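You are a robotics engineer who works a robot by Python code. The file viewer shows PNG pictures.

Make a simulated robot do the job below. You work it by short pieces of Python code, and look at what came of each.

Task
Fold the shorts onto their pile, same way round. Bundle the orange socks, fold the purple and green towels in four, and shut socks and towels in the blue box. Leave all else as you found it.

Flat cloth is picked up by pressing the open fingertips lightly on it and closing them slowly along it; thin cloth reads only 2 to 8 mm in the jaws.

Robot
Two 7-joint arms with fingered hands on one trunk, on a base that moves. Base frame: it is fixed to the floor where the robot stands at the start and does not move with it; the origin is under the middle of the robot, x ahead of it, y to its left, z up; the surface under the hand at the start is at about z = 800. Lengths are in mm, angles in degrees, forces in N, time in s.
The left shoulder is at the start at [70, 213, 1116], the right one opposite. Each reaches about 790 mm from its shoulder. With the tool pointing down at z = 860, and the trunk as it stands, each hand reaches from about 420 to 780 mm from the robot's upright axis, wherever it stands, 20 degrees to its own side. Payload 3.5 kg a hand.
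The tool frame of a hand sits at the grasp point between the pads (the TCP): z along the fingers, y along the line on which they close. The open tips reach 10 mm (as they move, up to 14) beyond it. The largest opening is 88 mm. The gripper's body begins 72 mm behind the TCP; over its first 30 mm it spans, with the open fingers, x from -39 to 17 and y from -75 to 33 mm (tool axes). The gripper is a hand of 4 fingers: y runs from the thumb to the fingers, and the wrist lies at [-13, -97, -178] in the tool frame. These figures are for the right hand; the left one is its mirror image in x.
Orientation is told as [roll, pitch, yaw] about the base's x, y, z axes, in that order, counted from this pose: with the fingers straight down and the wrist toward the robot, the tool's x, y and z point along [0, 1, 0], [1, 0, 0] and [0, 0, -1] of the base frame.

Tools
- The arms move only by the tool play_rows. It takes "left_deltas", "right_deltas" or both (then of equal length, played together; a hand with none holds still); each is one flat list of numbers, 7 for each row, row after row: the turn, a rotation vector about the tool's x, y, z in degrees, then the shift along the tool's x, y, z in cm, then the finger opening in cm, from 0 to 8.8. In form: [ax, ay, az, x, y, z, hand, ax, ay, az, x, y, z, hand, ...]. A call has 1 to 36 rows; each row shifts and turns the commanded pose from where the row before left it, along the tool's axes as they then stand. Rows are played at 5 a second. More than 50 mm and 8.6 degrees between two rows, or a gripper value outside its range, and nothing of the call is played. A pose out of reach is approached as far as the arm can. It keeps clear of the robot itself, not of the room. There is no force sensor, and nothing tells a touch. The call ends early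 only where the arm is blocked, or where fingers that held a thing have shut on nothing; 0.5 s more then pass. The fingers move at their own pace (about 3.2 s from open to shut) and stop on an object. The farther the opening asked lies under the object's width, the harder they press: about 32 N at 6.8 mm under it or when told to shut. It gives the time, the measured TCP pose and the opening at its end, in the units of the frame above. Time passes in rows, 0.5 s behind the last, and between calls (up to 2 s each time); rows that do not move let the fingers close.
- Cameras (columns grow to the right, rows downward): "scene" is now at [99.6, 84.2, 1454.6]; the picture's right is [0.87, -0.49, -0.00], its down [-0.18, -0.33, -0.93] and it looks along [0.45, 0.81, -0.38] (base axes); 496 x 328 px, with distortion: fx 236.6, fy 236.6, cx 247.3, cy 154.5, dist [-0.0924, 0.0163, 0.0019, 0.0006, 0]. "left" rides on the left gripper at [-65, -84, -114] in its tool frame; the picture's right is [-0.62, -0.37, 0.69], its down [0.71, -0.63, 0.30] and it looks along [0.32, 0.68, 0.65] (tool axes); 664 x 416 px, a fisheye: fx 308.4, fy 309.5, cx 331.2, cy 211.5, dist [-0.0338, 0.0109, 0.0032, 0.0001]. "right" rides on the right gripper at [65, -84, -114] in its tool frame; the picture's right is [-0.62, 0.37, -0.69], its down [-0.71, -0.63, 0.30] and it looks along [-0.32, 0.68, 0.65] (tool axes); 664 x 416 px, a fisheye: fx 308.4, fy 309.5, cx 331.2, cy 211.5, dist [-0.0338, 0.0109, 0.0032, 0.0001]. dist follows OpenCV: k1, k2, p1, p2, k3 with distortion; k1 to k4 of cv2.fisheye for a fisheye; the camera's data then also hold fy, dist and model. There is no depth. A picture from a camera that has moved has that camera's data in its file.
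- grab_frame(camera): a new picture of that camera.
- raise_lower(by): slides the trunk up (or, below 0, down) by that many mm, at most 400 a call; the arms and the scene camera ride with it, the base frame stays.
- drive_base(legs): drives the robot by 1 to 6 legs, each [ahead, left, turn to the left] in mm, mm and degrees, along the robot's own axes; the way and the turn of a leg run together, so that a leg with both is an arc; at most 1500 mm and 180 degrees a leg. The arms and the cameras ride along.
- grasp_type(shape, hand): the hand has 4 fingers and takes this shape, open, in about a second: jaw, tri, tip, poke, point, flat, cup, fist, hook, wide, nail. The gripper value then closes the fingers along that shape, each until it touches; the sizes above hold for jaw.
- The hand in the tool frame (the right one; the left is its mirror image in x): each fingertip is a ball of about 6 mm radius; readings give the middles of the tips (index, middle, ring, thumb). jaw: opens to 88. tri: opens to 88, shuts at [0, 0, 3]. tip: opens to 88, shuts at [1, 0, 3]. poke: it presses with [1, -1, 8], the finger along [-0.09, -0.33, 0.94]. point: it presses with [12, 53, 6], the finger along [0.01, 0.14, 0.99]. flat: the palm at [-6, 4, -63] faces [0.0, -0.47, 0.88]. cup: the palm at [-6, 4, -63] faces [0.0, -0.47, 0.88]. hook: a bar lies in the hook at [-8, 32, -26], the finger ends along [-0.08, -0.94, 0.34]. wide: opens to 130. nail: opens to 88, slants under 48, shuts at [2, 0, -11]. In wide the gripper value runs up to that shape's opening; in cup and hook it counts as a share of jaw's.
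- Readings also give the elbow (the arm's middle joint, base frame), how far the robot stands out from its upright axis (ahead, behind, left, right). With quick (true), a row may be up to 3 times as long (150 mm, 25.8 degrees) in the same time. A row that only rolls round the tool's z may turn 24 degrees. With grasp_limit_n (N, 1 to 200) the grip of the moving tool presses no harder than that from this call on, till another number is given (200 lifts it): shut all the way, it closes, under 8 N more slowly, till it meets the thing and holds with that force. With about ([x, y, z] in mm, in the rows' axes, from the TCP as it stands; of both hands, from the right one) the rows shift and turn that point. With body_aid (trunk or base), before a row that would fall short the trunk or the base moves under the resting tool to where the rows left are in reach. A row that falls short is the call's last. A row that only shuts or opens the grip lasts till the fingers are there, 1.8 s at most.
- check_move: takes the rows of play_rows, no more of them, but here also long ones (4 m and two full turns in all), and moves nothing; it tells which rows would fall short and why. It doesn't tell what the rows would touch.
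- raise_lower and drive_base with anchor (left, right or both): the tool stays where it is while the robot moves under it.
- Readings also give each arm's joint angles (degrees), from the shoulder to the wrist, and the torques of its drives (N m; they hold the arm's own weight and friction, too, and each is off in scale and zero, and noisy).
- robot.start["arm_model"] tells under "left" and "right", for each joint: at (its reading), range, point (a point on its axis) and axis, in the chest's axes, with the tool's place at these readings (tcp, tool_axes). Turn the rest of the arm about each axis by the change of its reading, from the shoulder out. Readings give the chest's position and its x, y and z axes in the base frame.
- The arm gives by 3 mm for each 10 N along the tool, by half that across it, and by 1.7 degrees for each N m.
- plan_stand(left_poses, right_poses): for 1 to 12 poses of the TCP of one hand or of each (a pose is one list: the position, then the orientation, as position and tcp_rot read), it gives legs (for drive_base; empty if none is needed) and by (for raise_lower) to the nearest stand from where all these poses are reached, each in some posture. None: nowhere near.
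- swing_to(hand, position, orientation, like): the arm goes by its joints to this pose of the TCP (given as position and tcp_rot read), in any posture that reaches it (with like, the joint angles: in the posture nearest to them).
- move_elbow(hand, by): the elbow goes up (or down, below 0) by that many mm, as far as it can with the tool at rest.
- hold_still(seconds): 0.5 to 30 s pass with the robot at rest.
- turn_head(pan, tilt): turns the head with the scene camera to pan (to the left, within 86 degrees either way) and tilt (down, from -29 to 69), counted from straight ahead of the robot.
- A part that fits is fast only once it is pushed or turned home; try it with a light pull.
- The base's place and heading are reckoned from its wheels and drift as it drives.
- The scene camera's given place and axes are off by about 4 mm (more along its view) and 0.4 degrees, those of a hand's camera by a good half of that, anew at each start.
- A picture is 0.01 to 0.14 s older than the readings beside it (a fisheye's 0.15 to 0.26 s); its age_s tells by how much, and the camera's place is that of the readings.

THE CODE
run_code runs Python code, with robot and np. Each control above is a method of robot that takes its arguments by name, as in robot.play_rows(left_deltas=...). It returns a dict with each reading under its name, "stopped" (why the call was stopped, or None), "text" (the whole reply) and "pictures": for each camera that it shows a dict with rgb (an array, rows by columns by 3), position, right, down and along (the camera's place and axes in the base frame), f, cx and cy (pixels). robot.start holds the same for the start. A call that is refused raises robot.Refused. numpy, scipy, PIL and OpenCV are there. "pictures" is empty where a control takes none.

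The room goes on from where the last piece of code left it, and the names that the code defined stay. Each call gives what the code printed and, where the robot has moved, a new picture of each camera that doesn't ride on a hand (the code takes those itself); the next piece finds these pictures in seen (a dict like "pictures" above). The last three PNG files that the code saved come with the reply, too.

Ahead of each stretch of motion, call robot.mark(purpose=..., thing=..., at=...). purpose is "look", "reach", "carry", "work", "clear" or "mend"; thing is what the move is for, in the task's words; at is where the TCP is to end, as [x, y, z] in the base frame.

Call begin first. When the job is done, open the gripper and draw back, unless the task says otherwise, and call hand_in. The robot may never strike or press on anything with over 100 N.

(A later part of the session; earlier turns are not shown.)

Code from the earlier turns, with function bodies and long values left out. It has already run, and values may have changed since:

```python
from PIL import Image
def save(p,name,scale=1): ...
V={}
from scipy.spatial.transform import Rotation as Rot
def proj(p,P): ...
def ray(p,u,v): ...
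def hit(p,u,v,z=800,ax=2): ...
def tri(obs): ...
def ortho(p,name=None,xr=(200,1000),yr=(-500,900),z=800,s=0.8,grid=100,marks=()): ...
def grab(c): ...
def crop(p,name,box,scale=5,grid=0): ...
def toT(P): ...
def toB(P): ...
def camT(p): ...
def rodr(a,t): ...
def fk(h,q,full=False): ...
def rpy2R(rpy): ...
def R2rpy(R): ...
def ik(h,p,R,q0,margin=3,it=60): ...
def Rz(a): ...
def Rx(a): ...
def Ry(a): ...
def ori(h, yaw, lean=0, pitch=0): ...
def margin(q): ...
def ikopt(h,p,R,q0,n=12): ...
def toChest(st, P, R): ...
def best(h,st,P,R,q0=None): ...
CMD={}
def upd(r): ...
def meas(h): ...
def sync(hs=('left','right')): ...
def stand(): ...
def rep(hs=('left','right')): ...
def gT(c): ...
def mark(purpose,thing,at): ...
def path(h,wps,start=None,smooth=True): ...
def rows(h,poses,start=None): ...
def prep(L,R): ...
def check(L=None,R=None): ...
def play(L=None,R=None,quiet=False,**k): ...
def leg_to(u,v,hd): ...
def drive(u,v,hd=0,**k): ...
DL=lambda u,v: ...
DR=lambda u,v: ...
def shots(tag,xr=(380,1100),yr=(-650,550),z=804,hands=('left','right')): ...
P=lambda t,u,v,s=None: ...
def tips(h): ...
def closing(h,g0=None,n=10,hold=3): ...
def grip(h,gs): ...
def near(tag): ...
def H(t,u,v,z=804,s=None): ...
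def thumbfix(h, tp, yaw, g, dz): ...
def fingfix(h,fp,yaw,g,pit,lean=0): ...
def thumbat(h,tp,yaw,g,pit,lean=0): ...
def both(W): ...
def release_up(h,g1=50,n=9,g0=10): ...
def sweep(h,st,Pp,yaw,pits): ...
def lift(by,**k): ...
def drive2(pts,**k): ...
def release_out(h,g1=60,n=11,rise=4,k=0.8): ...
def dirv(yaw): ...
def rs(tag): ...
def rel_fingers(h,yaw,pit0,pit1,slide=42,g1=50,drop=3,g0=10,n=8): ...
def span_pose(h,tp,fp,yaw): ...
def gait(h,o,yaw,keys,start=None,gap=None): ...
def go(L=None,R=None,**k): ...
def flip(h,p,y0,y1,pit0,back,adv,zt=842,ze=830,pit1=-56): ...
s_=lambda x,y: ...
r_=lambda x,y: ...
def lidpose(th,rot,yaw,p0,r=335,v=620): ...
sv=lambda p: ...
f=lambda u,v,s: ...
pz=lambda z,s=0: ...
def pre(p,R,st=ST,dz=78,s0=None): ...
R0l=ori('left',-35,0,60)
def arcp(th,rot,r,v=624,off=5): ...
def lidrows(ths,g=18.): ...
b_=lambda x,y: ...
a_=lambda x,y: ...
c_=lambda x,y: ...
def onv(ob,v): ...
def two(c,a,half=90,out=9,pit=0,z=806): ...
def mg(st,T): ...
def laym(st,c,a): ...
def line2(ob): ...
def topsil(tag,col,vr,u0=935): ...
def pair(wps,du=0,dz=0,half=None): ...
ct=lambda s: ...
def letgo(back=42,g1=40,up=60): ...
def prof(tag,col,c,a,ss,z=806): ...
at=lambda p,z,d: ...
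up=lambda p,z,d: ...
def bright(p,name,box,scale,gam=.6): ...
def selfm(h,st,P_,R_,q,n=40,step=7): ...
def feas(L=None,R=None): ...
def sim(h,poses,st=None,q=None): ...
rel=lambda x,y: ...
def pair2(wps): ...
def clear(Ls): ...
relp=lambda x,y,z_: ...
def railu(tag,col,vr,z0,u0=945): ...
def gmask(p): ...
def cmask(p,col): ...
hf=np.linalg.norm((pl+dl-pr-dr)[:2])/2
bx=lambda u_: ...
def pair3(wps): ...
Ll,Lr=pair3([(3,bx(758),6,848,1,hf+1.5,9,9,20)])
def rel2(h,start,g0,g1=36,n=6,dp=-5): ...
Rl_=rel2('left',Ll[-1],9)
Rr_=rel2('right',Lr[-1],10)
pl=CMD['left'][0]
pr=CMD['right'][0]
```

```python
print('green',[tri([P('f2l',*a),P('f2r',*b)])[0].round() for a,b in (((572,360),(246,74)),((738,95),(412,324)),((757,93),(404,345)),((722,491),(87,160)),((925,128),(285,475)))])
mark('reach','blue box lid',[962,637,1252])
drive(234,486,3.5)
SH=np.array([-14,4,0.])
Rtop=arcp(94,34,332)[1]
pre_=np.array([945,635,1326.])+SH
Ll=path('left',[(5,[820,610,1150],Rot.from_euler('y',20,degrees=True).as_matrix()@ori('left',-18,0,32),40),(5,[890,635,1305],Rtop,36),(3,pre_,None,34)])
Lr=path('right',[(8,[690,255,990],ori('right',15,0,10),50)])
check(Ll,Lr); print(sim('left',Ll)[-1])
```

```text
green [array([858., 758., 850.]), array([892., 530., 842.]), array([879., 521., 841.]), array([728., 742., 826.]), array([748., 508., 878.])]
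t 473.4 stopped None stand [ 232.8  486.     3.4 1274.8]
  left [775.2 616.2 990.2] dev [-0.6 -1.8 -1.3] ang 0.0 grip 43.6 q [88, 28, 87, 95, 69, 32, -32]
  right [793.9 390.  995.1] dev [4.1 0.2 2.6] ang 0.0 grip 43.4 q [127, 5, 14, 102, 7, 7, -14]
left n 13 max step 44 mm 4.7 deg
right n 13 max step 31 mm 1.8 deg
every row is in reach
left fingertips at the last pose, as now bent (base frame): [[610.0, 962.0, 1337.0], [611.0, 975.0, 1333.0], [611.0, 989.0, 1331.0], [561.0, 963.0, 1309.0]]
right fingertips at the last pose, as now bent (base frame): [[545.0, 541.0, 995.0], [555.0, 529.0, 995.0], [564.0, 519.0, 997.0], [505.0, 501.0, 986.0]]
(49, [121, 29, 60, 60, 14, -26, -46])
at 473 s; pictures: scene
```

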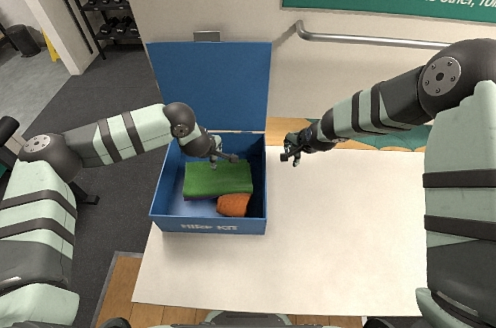

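```python
go(Ll,Lr)
shots('f3',hands=('left',))
print('old tab corner',tri([P('a9l',518,262),P('b0l',595,402),P('b2l',625,370)]),'old lid corner',tri([P('a9l',740,154),P('b0l',757,271),P('b2l',787,222)]))
```

```text
t 477.1 stopped None stand [ 232.8  486.     3.4 1274.5]
  left [ 930.1  638.6 1323.9] dev [-0.9 -0.4 -2.1] ang 0.1 grip 34.7 q [106, 30, 101, 56, 45, -14, -74]
  right [694.4 255.5 993.5] dev [4.4 0.5 3.5] ang 0.5 grip 48.6 q [135, 34, -10, 132, -22, 37, -56]
old tab corner (array([ 975.2,  604.6, 1287.9]), [0.9, 1.6, 1.2]) old lid corner (array([ 982. ,  466.4, 1260.6]), [0.5, 1.3, 1.3])
at 477 s; pictures: scene, a.png, b.png
```

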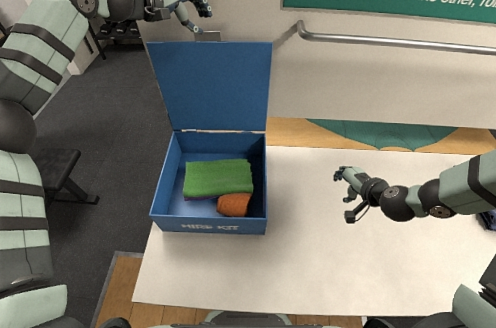

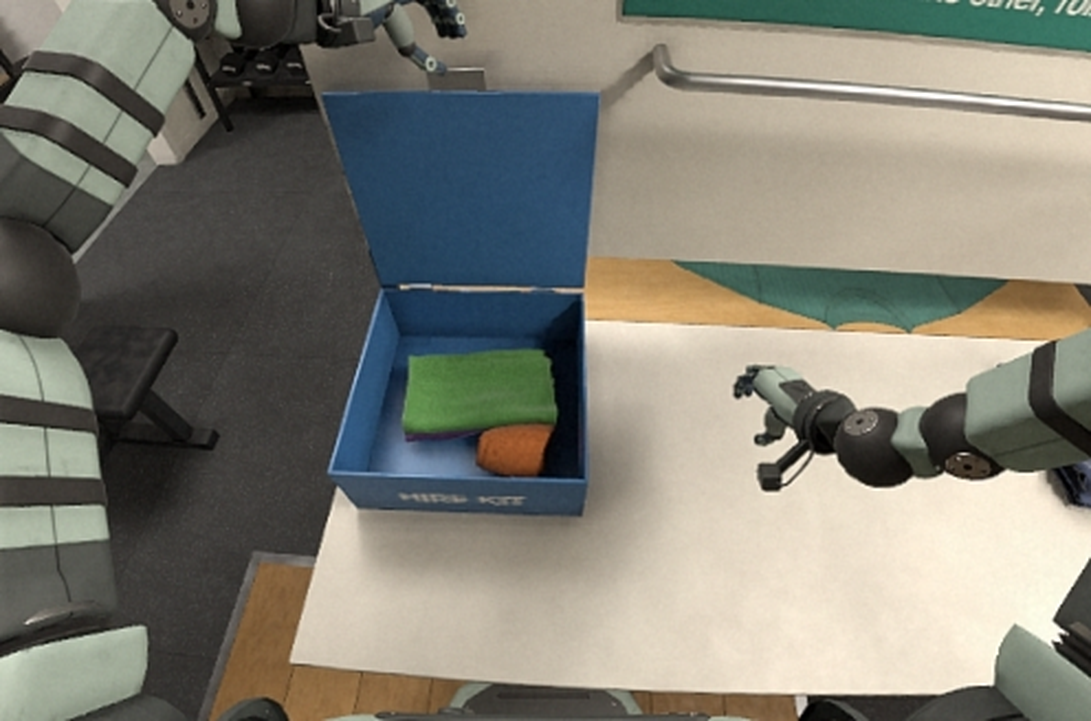

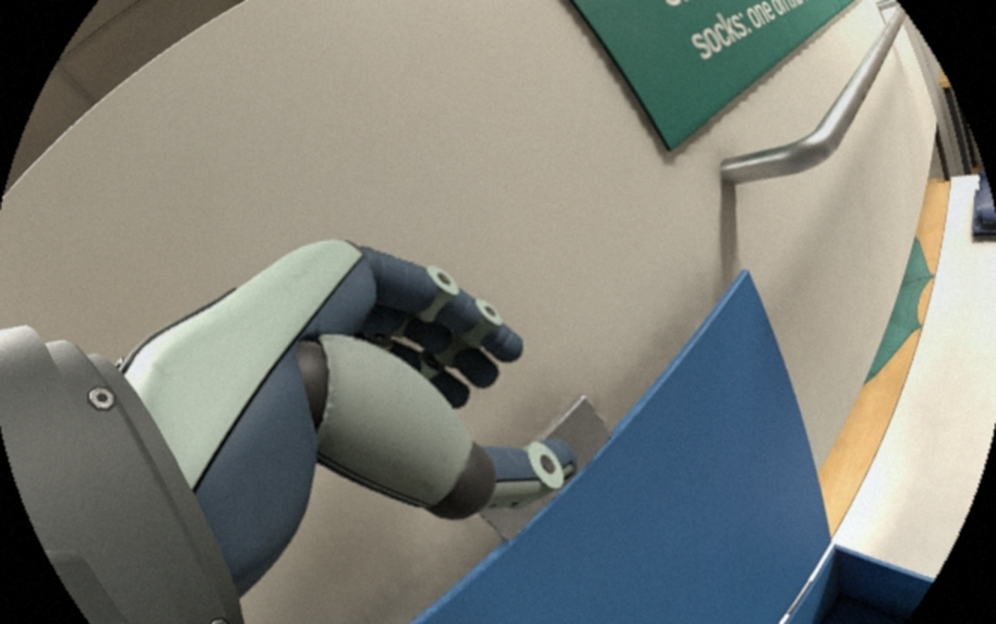

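```python
old=[tri([P('a9l',518,262),P('b0l',595,402),P('b2l',625,370)])[0],tri([P('a9l',740,154),P('b0l',757,271),P('b2l',787,222)])[0],tri([P('a9l',637,31),P('b0l',679,147),P('b2l',698,110)])[0],tri([P('a9l',852,522),P('b0l',836,546),P('b2l',930,453)])[0]]
print(old)
def solve_shift(obs):
    Am=np.zeros((3,3)); bm=np.zeros(3)
    for X,ob in zip(old,obs):
        o_,d_=ray(*ob); M=(np.eye(3)-np.outer(d_,d_))/np.linalg.norm(X-o_)**2; Am+=M; bm+=M@(o_-X)
    return np.linalg.solve(Am,bm)
s_old=solve_shift([P('b0l',595,402),P('b0l',757,271),P('b0l',679,147),P('b0l',836,546)])
s_new=solve_shift([P('f3l',584,396),P('f3l',745,270),P('f3l',669,152),P('f3l',833,542)])
SH=s_new-s_old; print(s_old,s_new,SH)
print('scene shift',H('f3',586,480,930)-H('b0',586,478,930),H('f3',329,472,930)-H('b0',329,467,930))
```

```text
[array([ 975.2,  604.6, 1287.9]), array([ 982. ,  466.4, 1260.6]), array([1019.2,  446.3, 1341.2]), array([965.2, 463.6, 925.7])]
[ 0.7 -1.  -2.2] [-9.9  1.1 -3.1] [-10.5   2.2  -0.9]
scene shift [-10.7   4.1   0. ] [-10.2   2.2   0. ]
at 477 s; pictures: none, as the robot has not moved
```

```python
HU,HZ=949.5,921.5
def lidrows(ths,g=18.):
    ths=np.array(ths,float); rot=np.interp(ths,[0,30,50,75,95,105],[0,0,7,22,35,40]); rr=np.interp(ths,[0,8,50,90],[338,336,335,332])
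    return [(*arcp(t_,ro,r_2,v=626.5),g) for t_,ro,r_2 in zip(ths,rot,rr)]
Lin=path('left',[(2,[961,637,1314],None,34),(2,[966.5,636,1288],None,34),(3,[966,636,1255],None,34),(1,[964,636,1254],None,26),(1,[962,636,1254],None,19)])
down=lidrows([89,86,82,77,71,65,59,53,47,41,35,29,23,17,12,8,5,3,1.5,.5,0])
print(down[0][0],down[-1][0]); print(feas(L=Lin+down))
go(L=Lin,grasp_limit_n=6)
V['f4l']=gT('left'); crop(V['f4l'],'a.png',(230,130,450,380),4); print(np.round(tips('left')))
```

```text
[ 948.7  635.9 1253.6] [611.5 626.6 926.5]
ok
t 480.0 stopped None stand [ 232.8  486.     3.4 1274.5]
  left [ 960.5  636.  1252.4] dev [-1.5 -0.  -1.6] ang 0.2 grip 20.0 q [99, 28, 97, 51, 36, -15, -77]
[[ 972.  626. 1259.]
 [ 979.  637. 1255.]
 [ 985.  650. 1253.]
 [ 949.  639. 1244.]]
at 480 s; pictures: scene, a.png
```

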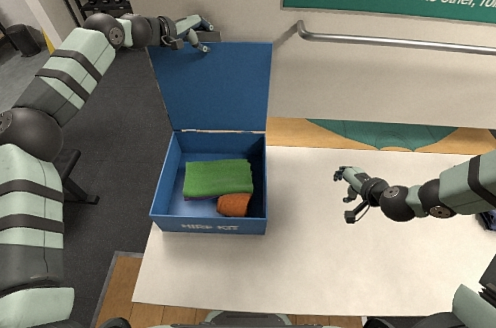

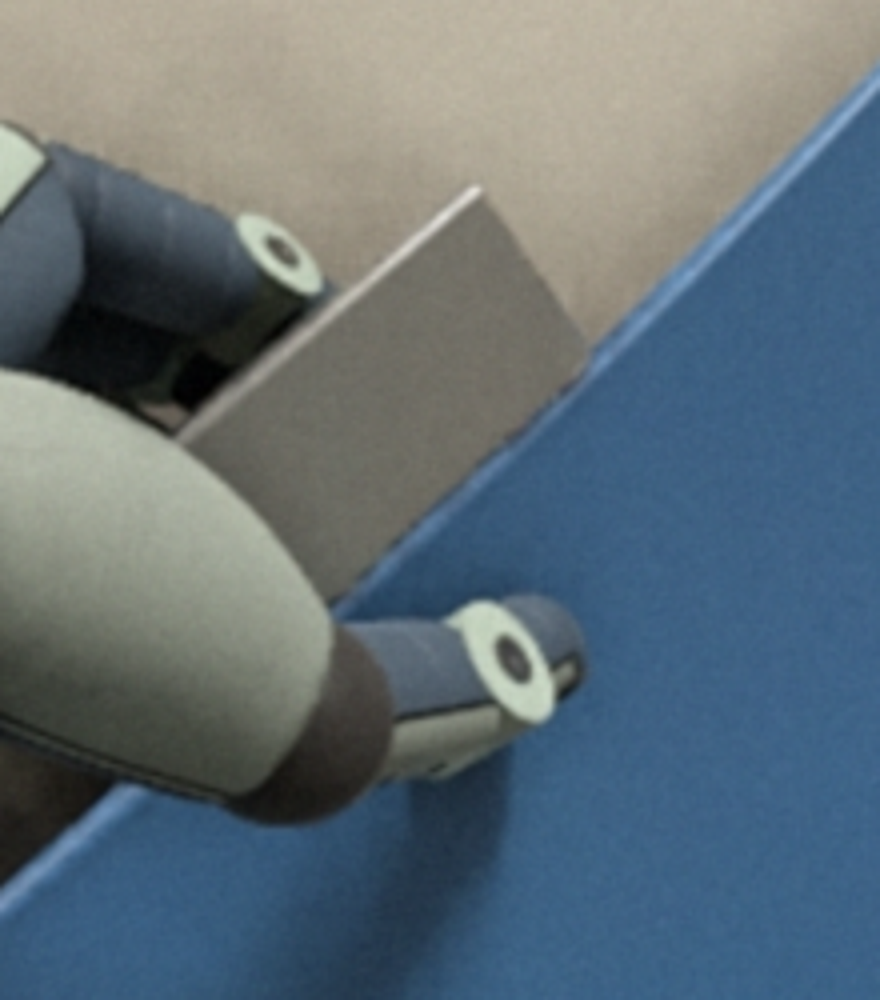

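```python
mark('work','blue box lid',down[-1][0])
go(L=lidrows([89,86,82,77,71,65,59,53,47,41,35,29,23,17,12,8.5,6.5]))
shots('f5',hands=('left',)); print(np.round(tips('left')))
```

```text
t 484.6 stopped None stand [ 232.8  486.     3.4 1274.3]
  left [615.  626.8 962.3] dev [-0.8  0.2 -2.2] ang 0.1 grip 16.2 q [25, 60, 82, 116, -57, -12, -140]
[[620. 617. 974.]
 [629. 628. 974.]
 [635. 641. 976.]
 [610. 630. 947.]]
at 485 s; pictures: scene, a.png, b.png
```

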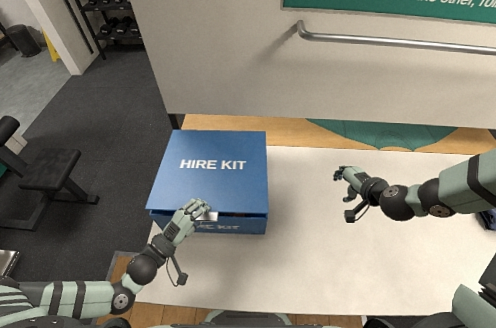

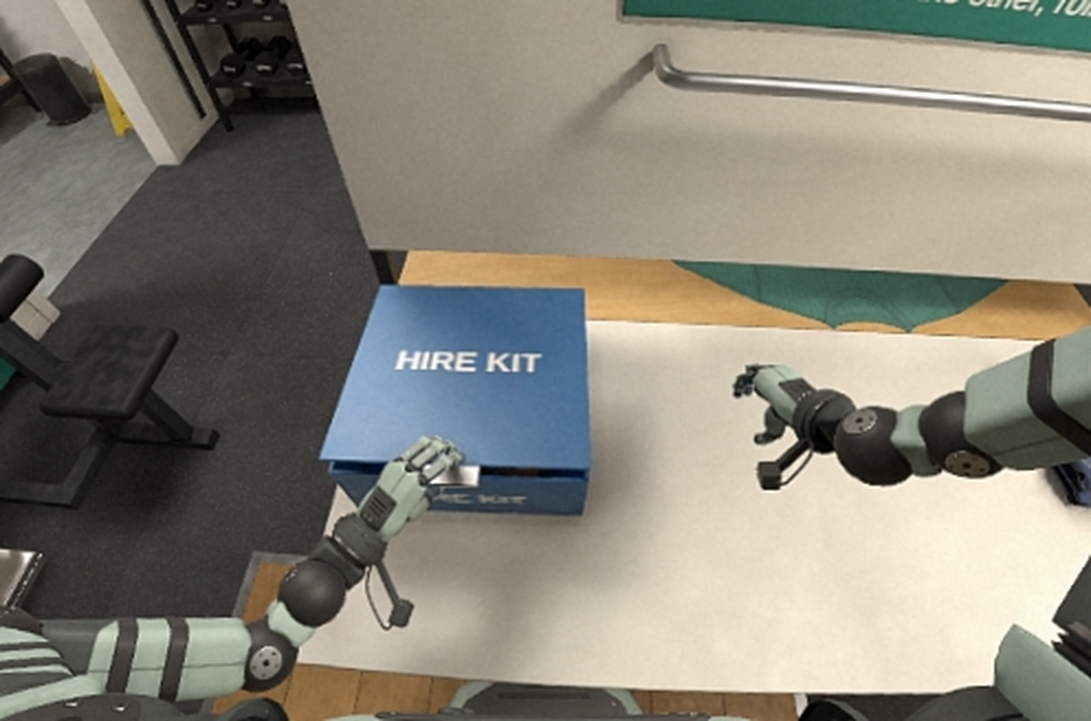

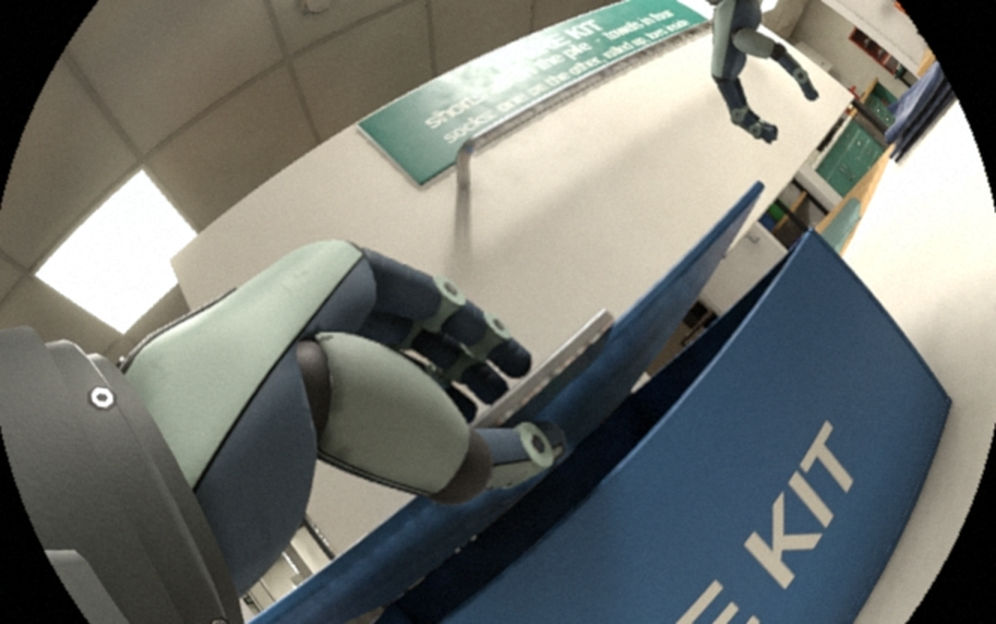

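```python
Ll=path('left',[(2,[610,628,944],R0l,18),(2,[607.5,629,931],None,18),(2,[607,629,925],None,20)])
go(L=Ll)
mark('clear','blue box lid',[545,690,1010])
go(L=path('left',[(2,[605,630,925],None,36),(3,[566,657,930],None,50),(4,[545,690,1010],ori('left',-32,0,52),70)]),R=path('right',[(9,None,None,70)]))
shots('f6',hands=('left','right'))
```

```text
t 486.2 stopped None stand [ 232.8  486.     3.4 1274.4]
  left [607.3 628.4 924.1] dev [ 0.3 -0.6 -0.9] ang 0.1 grip 21.4 q [22, 55, 81, 107, -60, -16, -138]
t 488.9 stopped None stand [ 232.8  486.     3.4 1274.3]
  left [ 545.   690.3 1008.6] dev [ 0.   0.3 -1.4] ang 0.2 grip 70.4 q [24, 83, 74, 136, -58, -13, -145]
  right [694.2 255.9 993.6] dev [4.2 0.9 3.6] ang 0.5 grip 69.3 q [135, 34, -9, 132, -21, 36, -56]
at 489 s; pictures: scene, a.png, b.png, c.png
```

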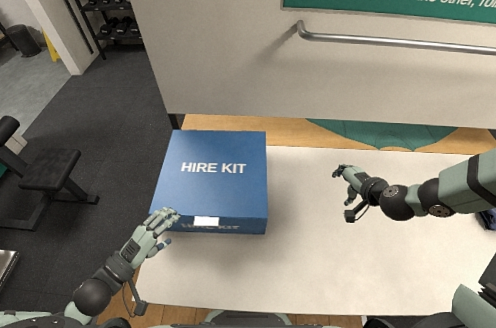

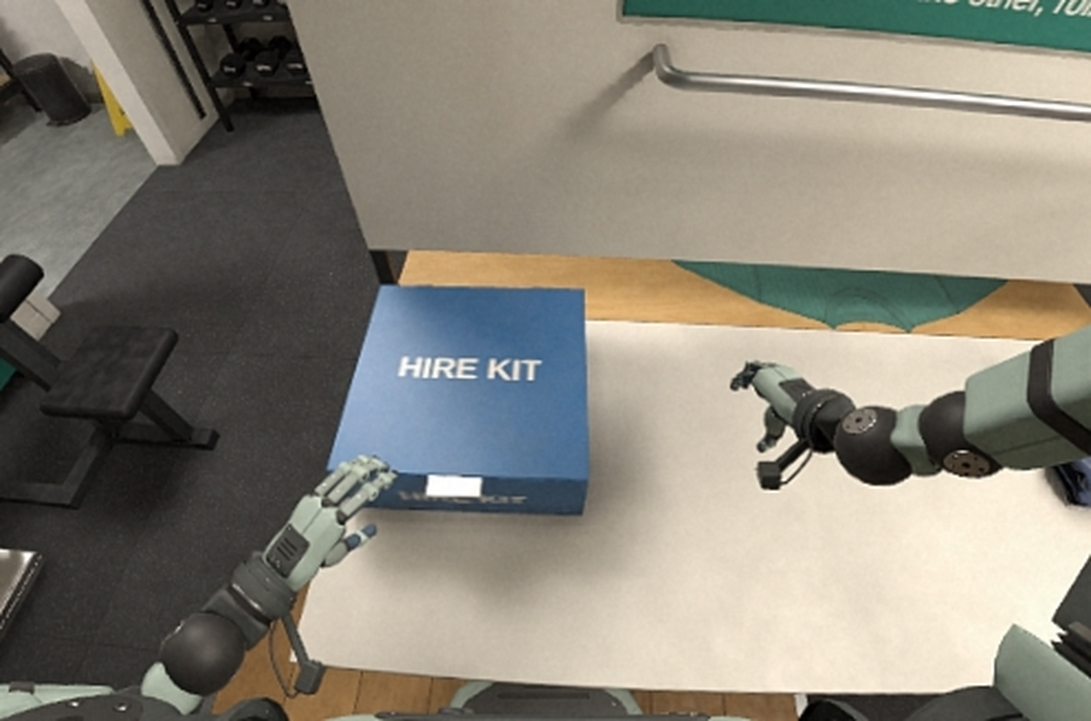

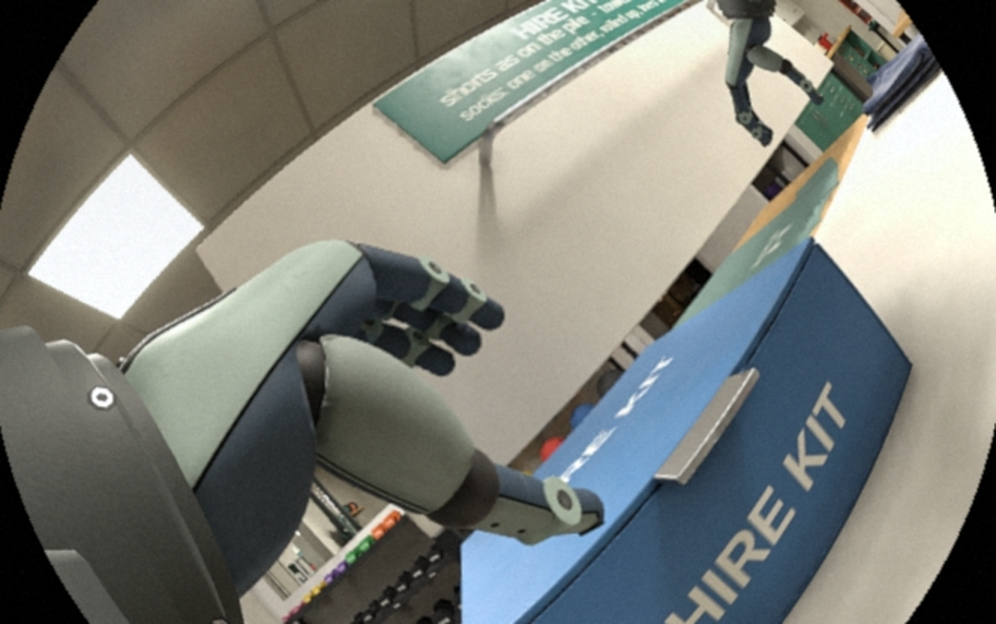

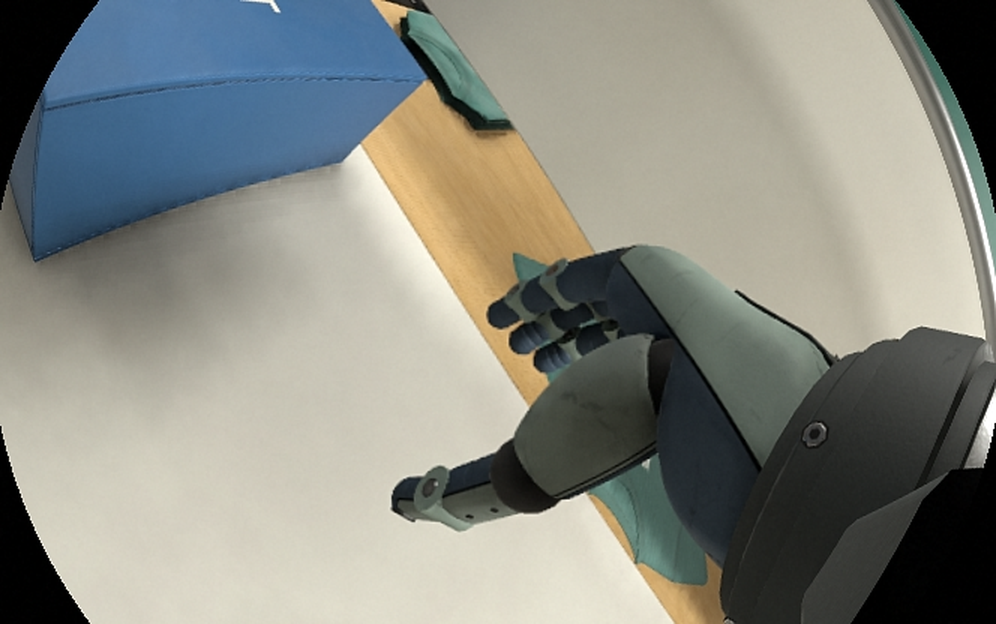

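```python
ia=ortho(V['b'],None,xr=(600,1020),yr=(-700,-260),z=825,s=1.4,grid=100); ib=ortho(V['d9'],None,xr=(600,1020),yr=(-700,-260),z=840,s=1.4,grid=100)
Image.fromarray(np.hstack([ia,ib])).save('a.png'); crop(V['f6l'],'b.png',(400,140,620,330),4)
```

```text
at 489 s; pictures: a.png, b.png
```

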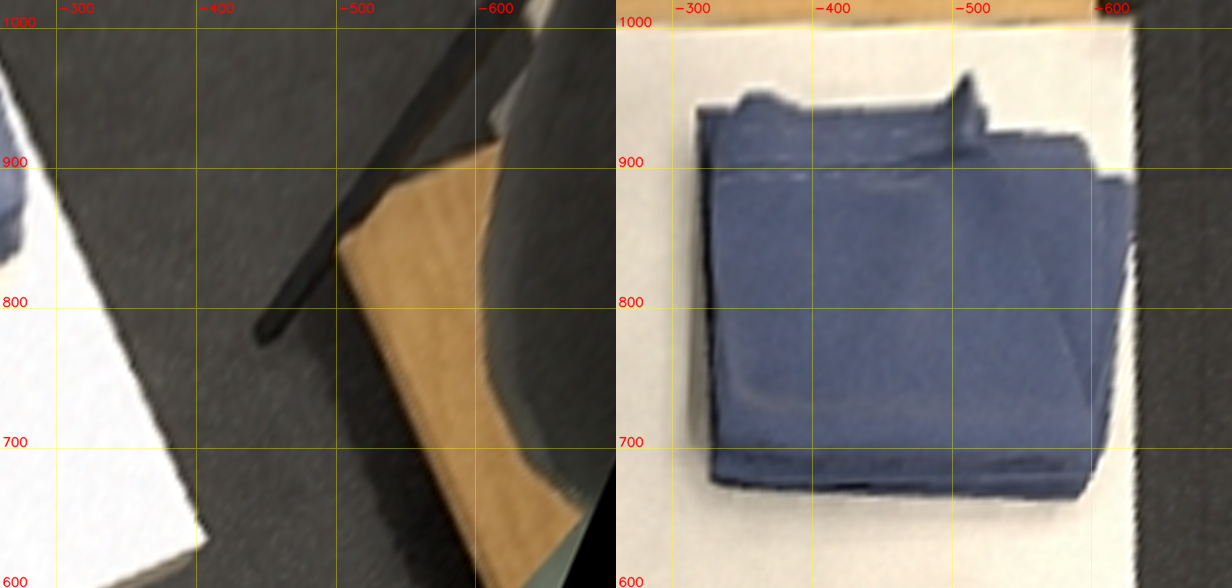

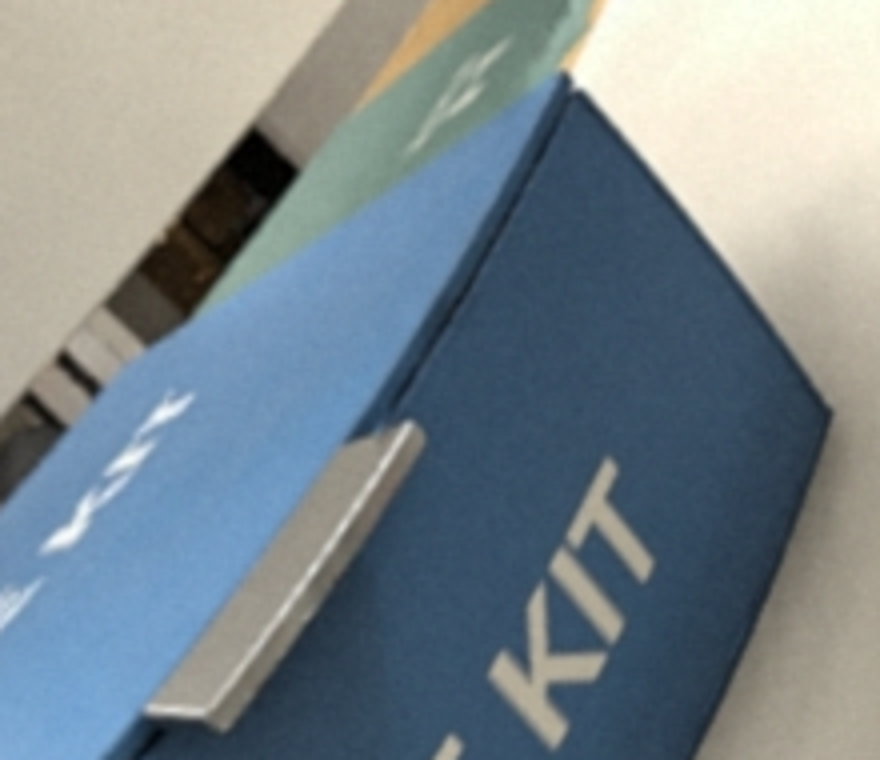

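Request:
hand_in()

```text
Handed in.
```

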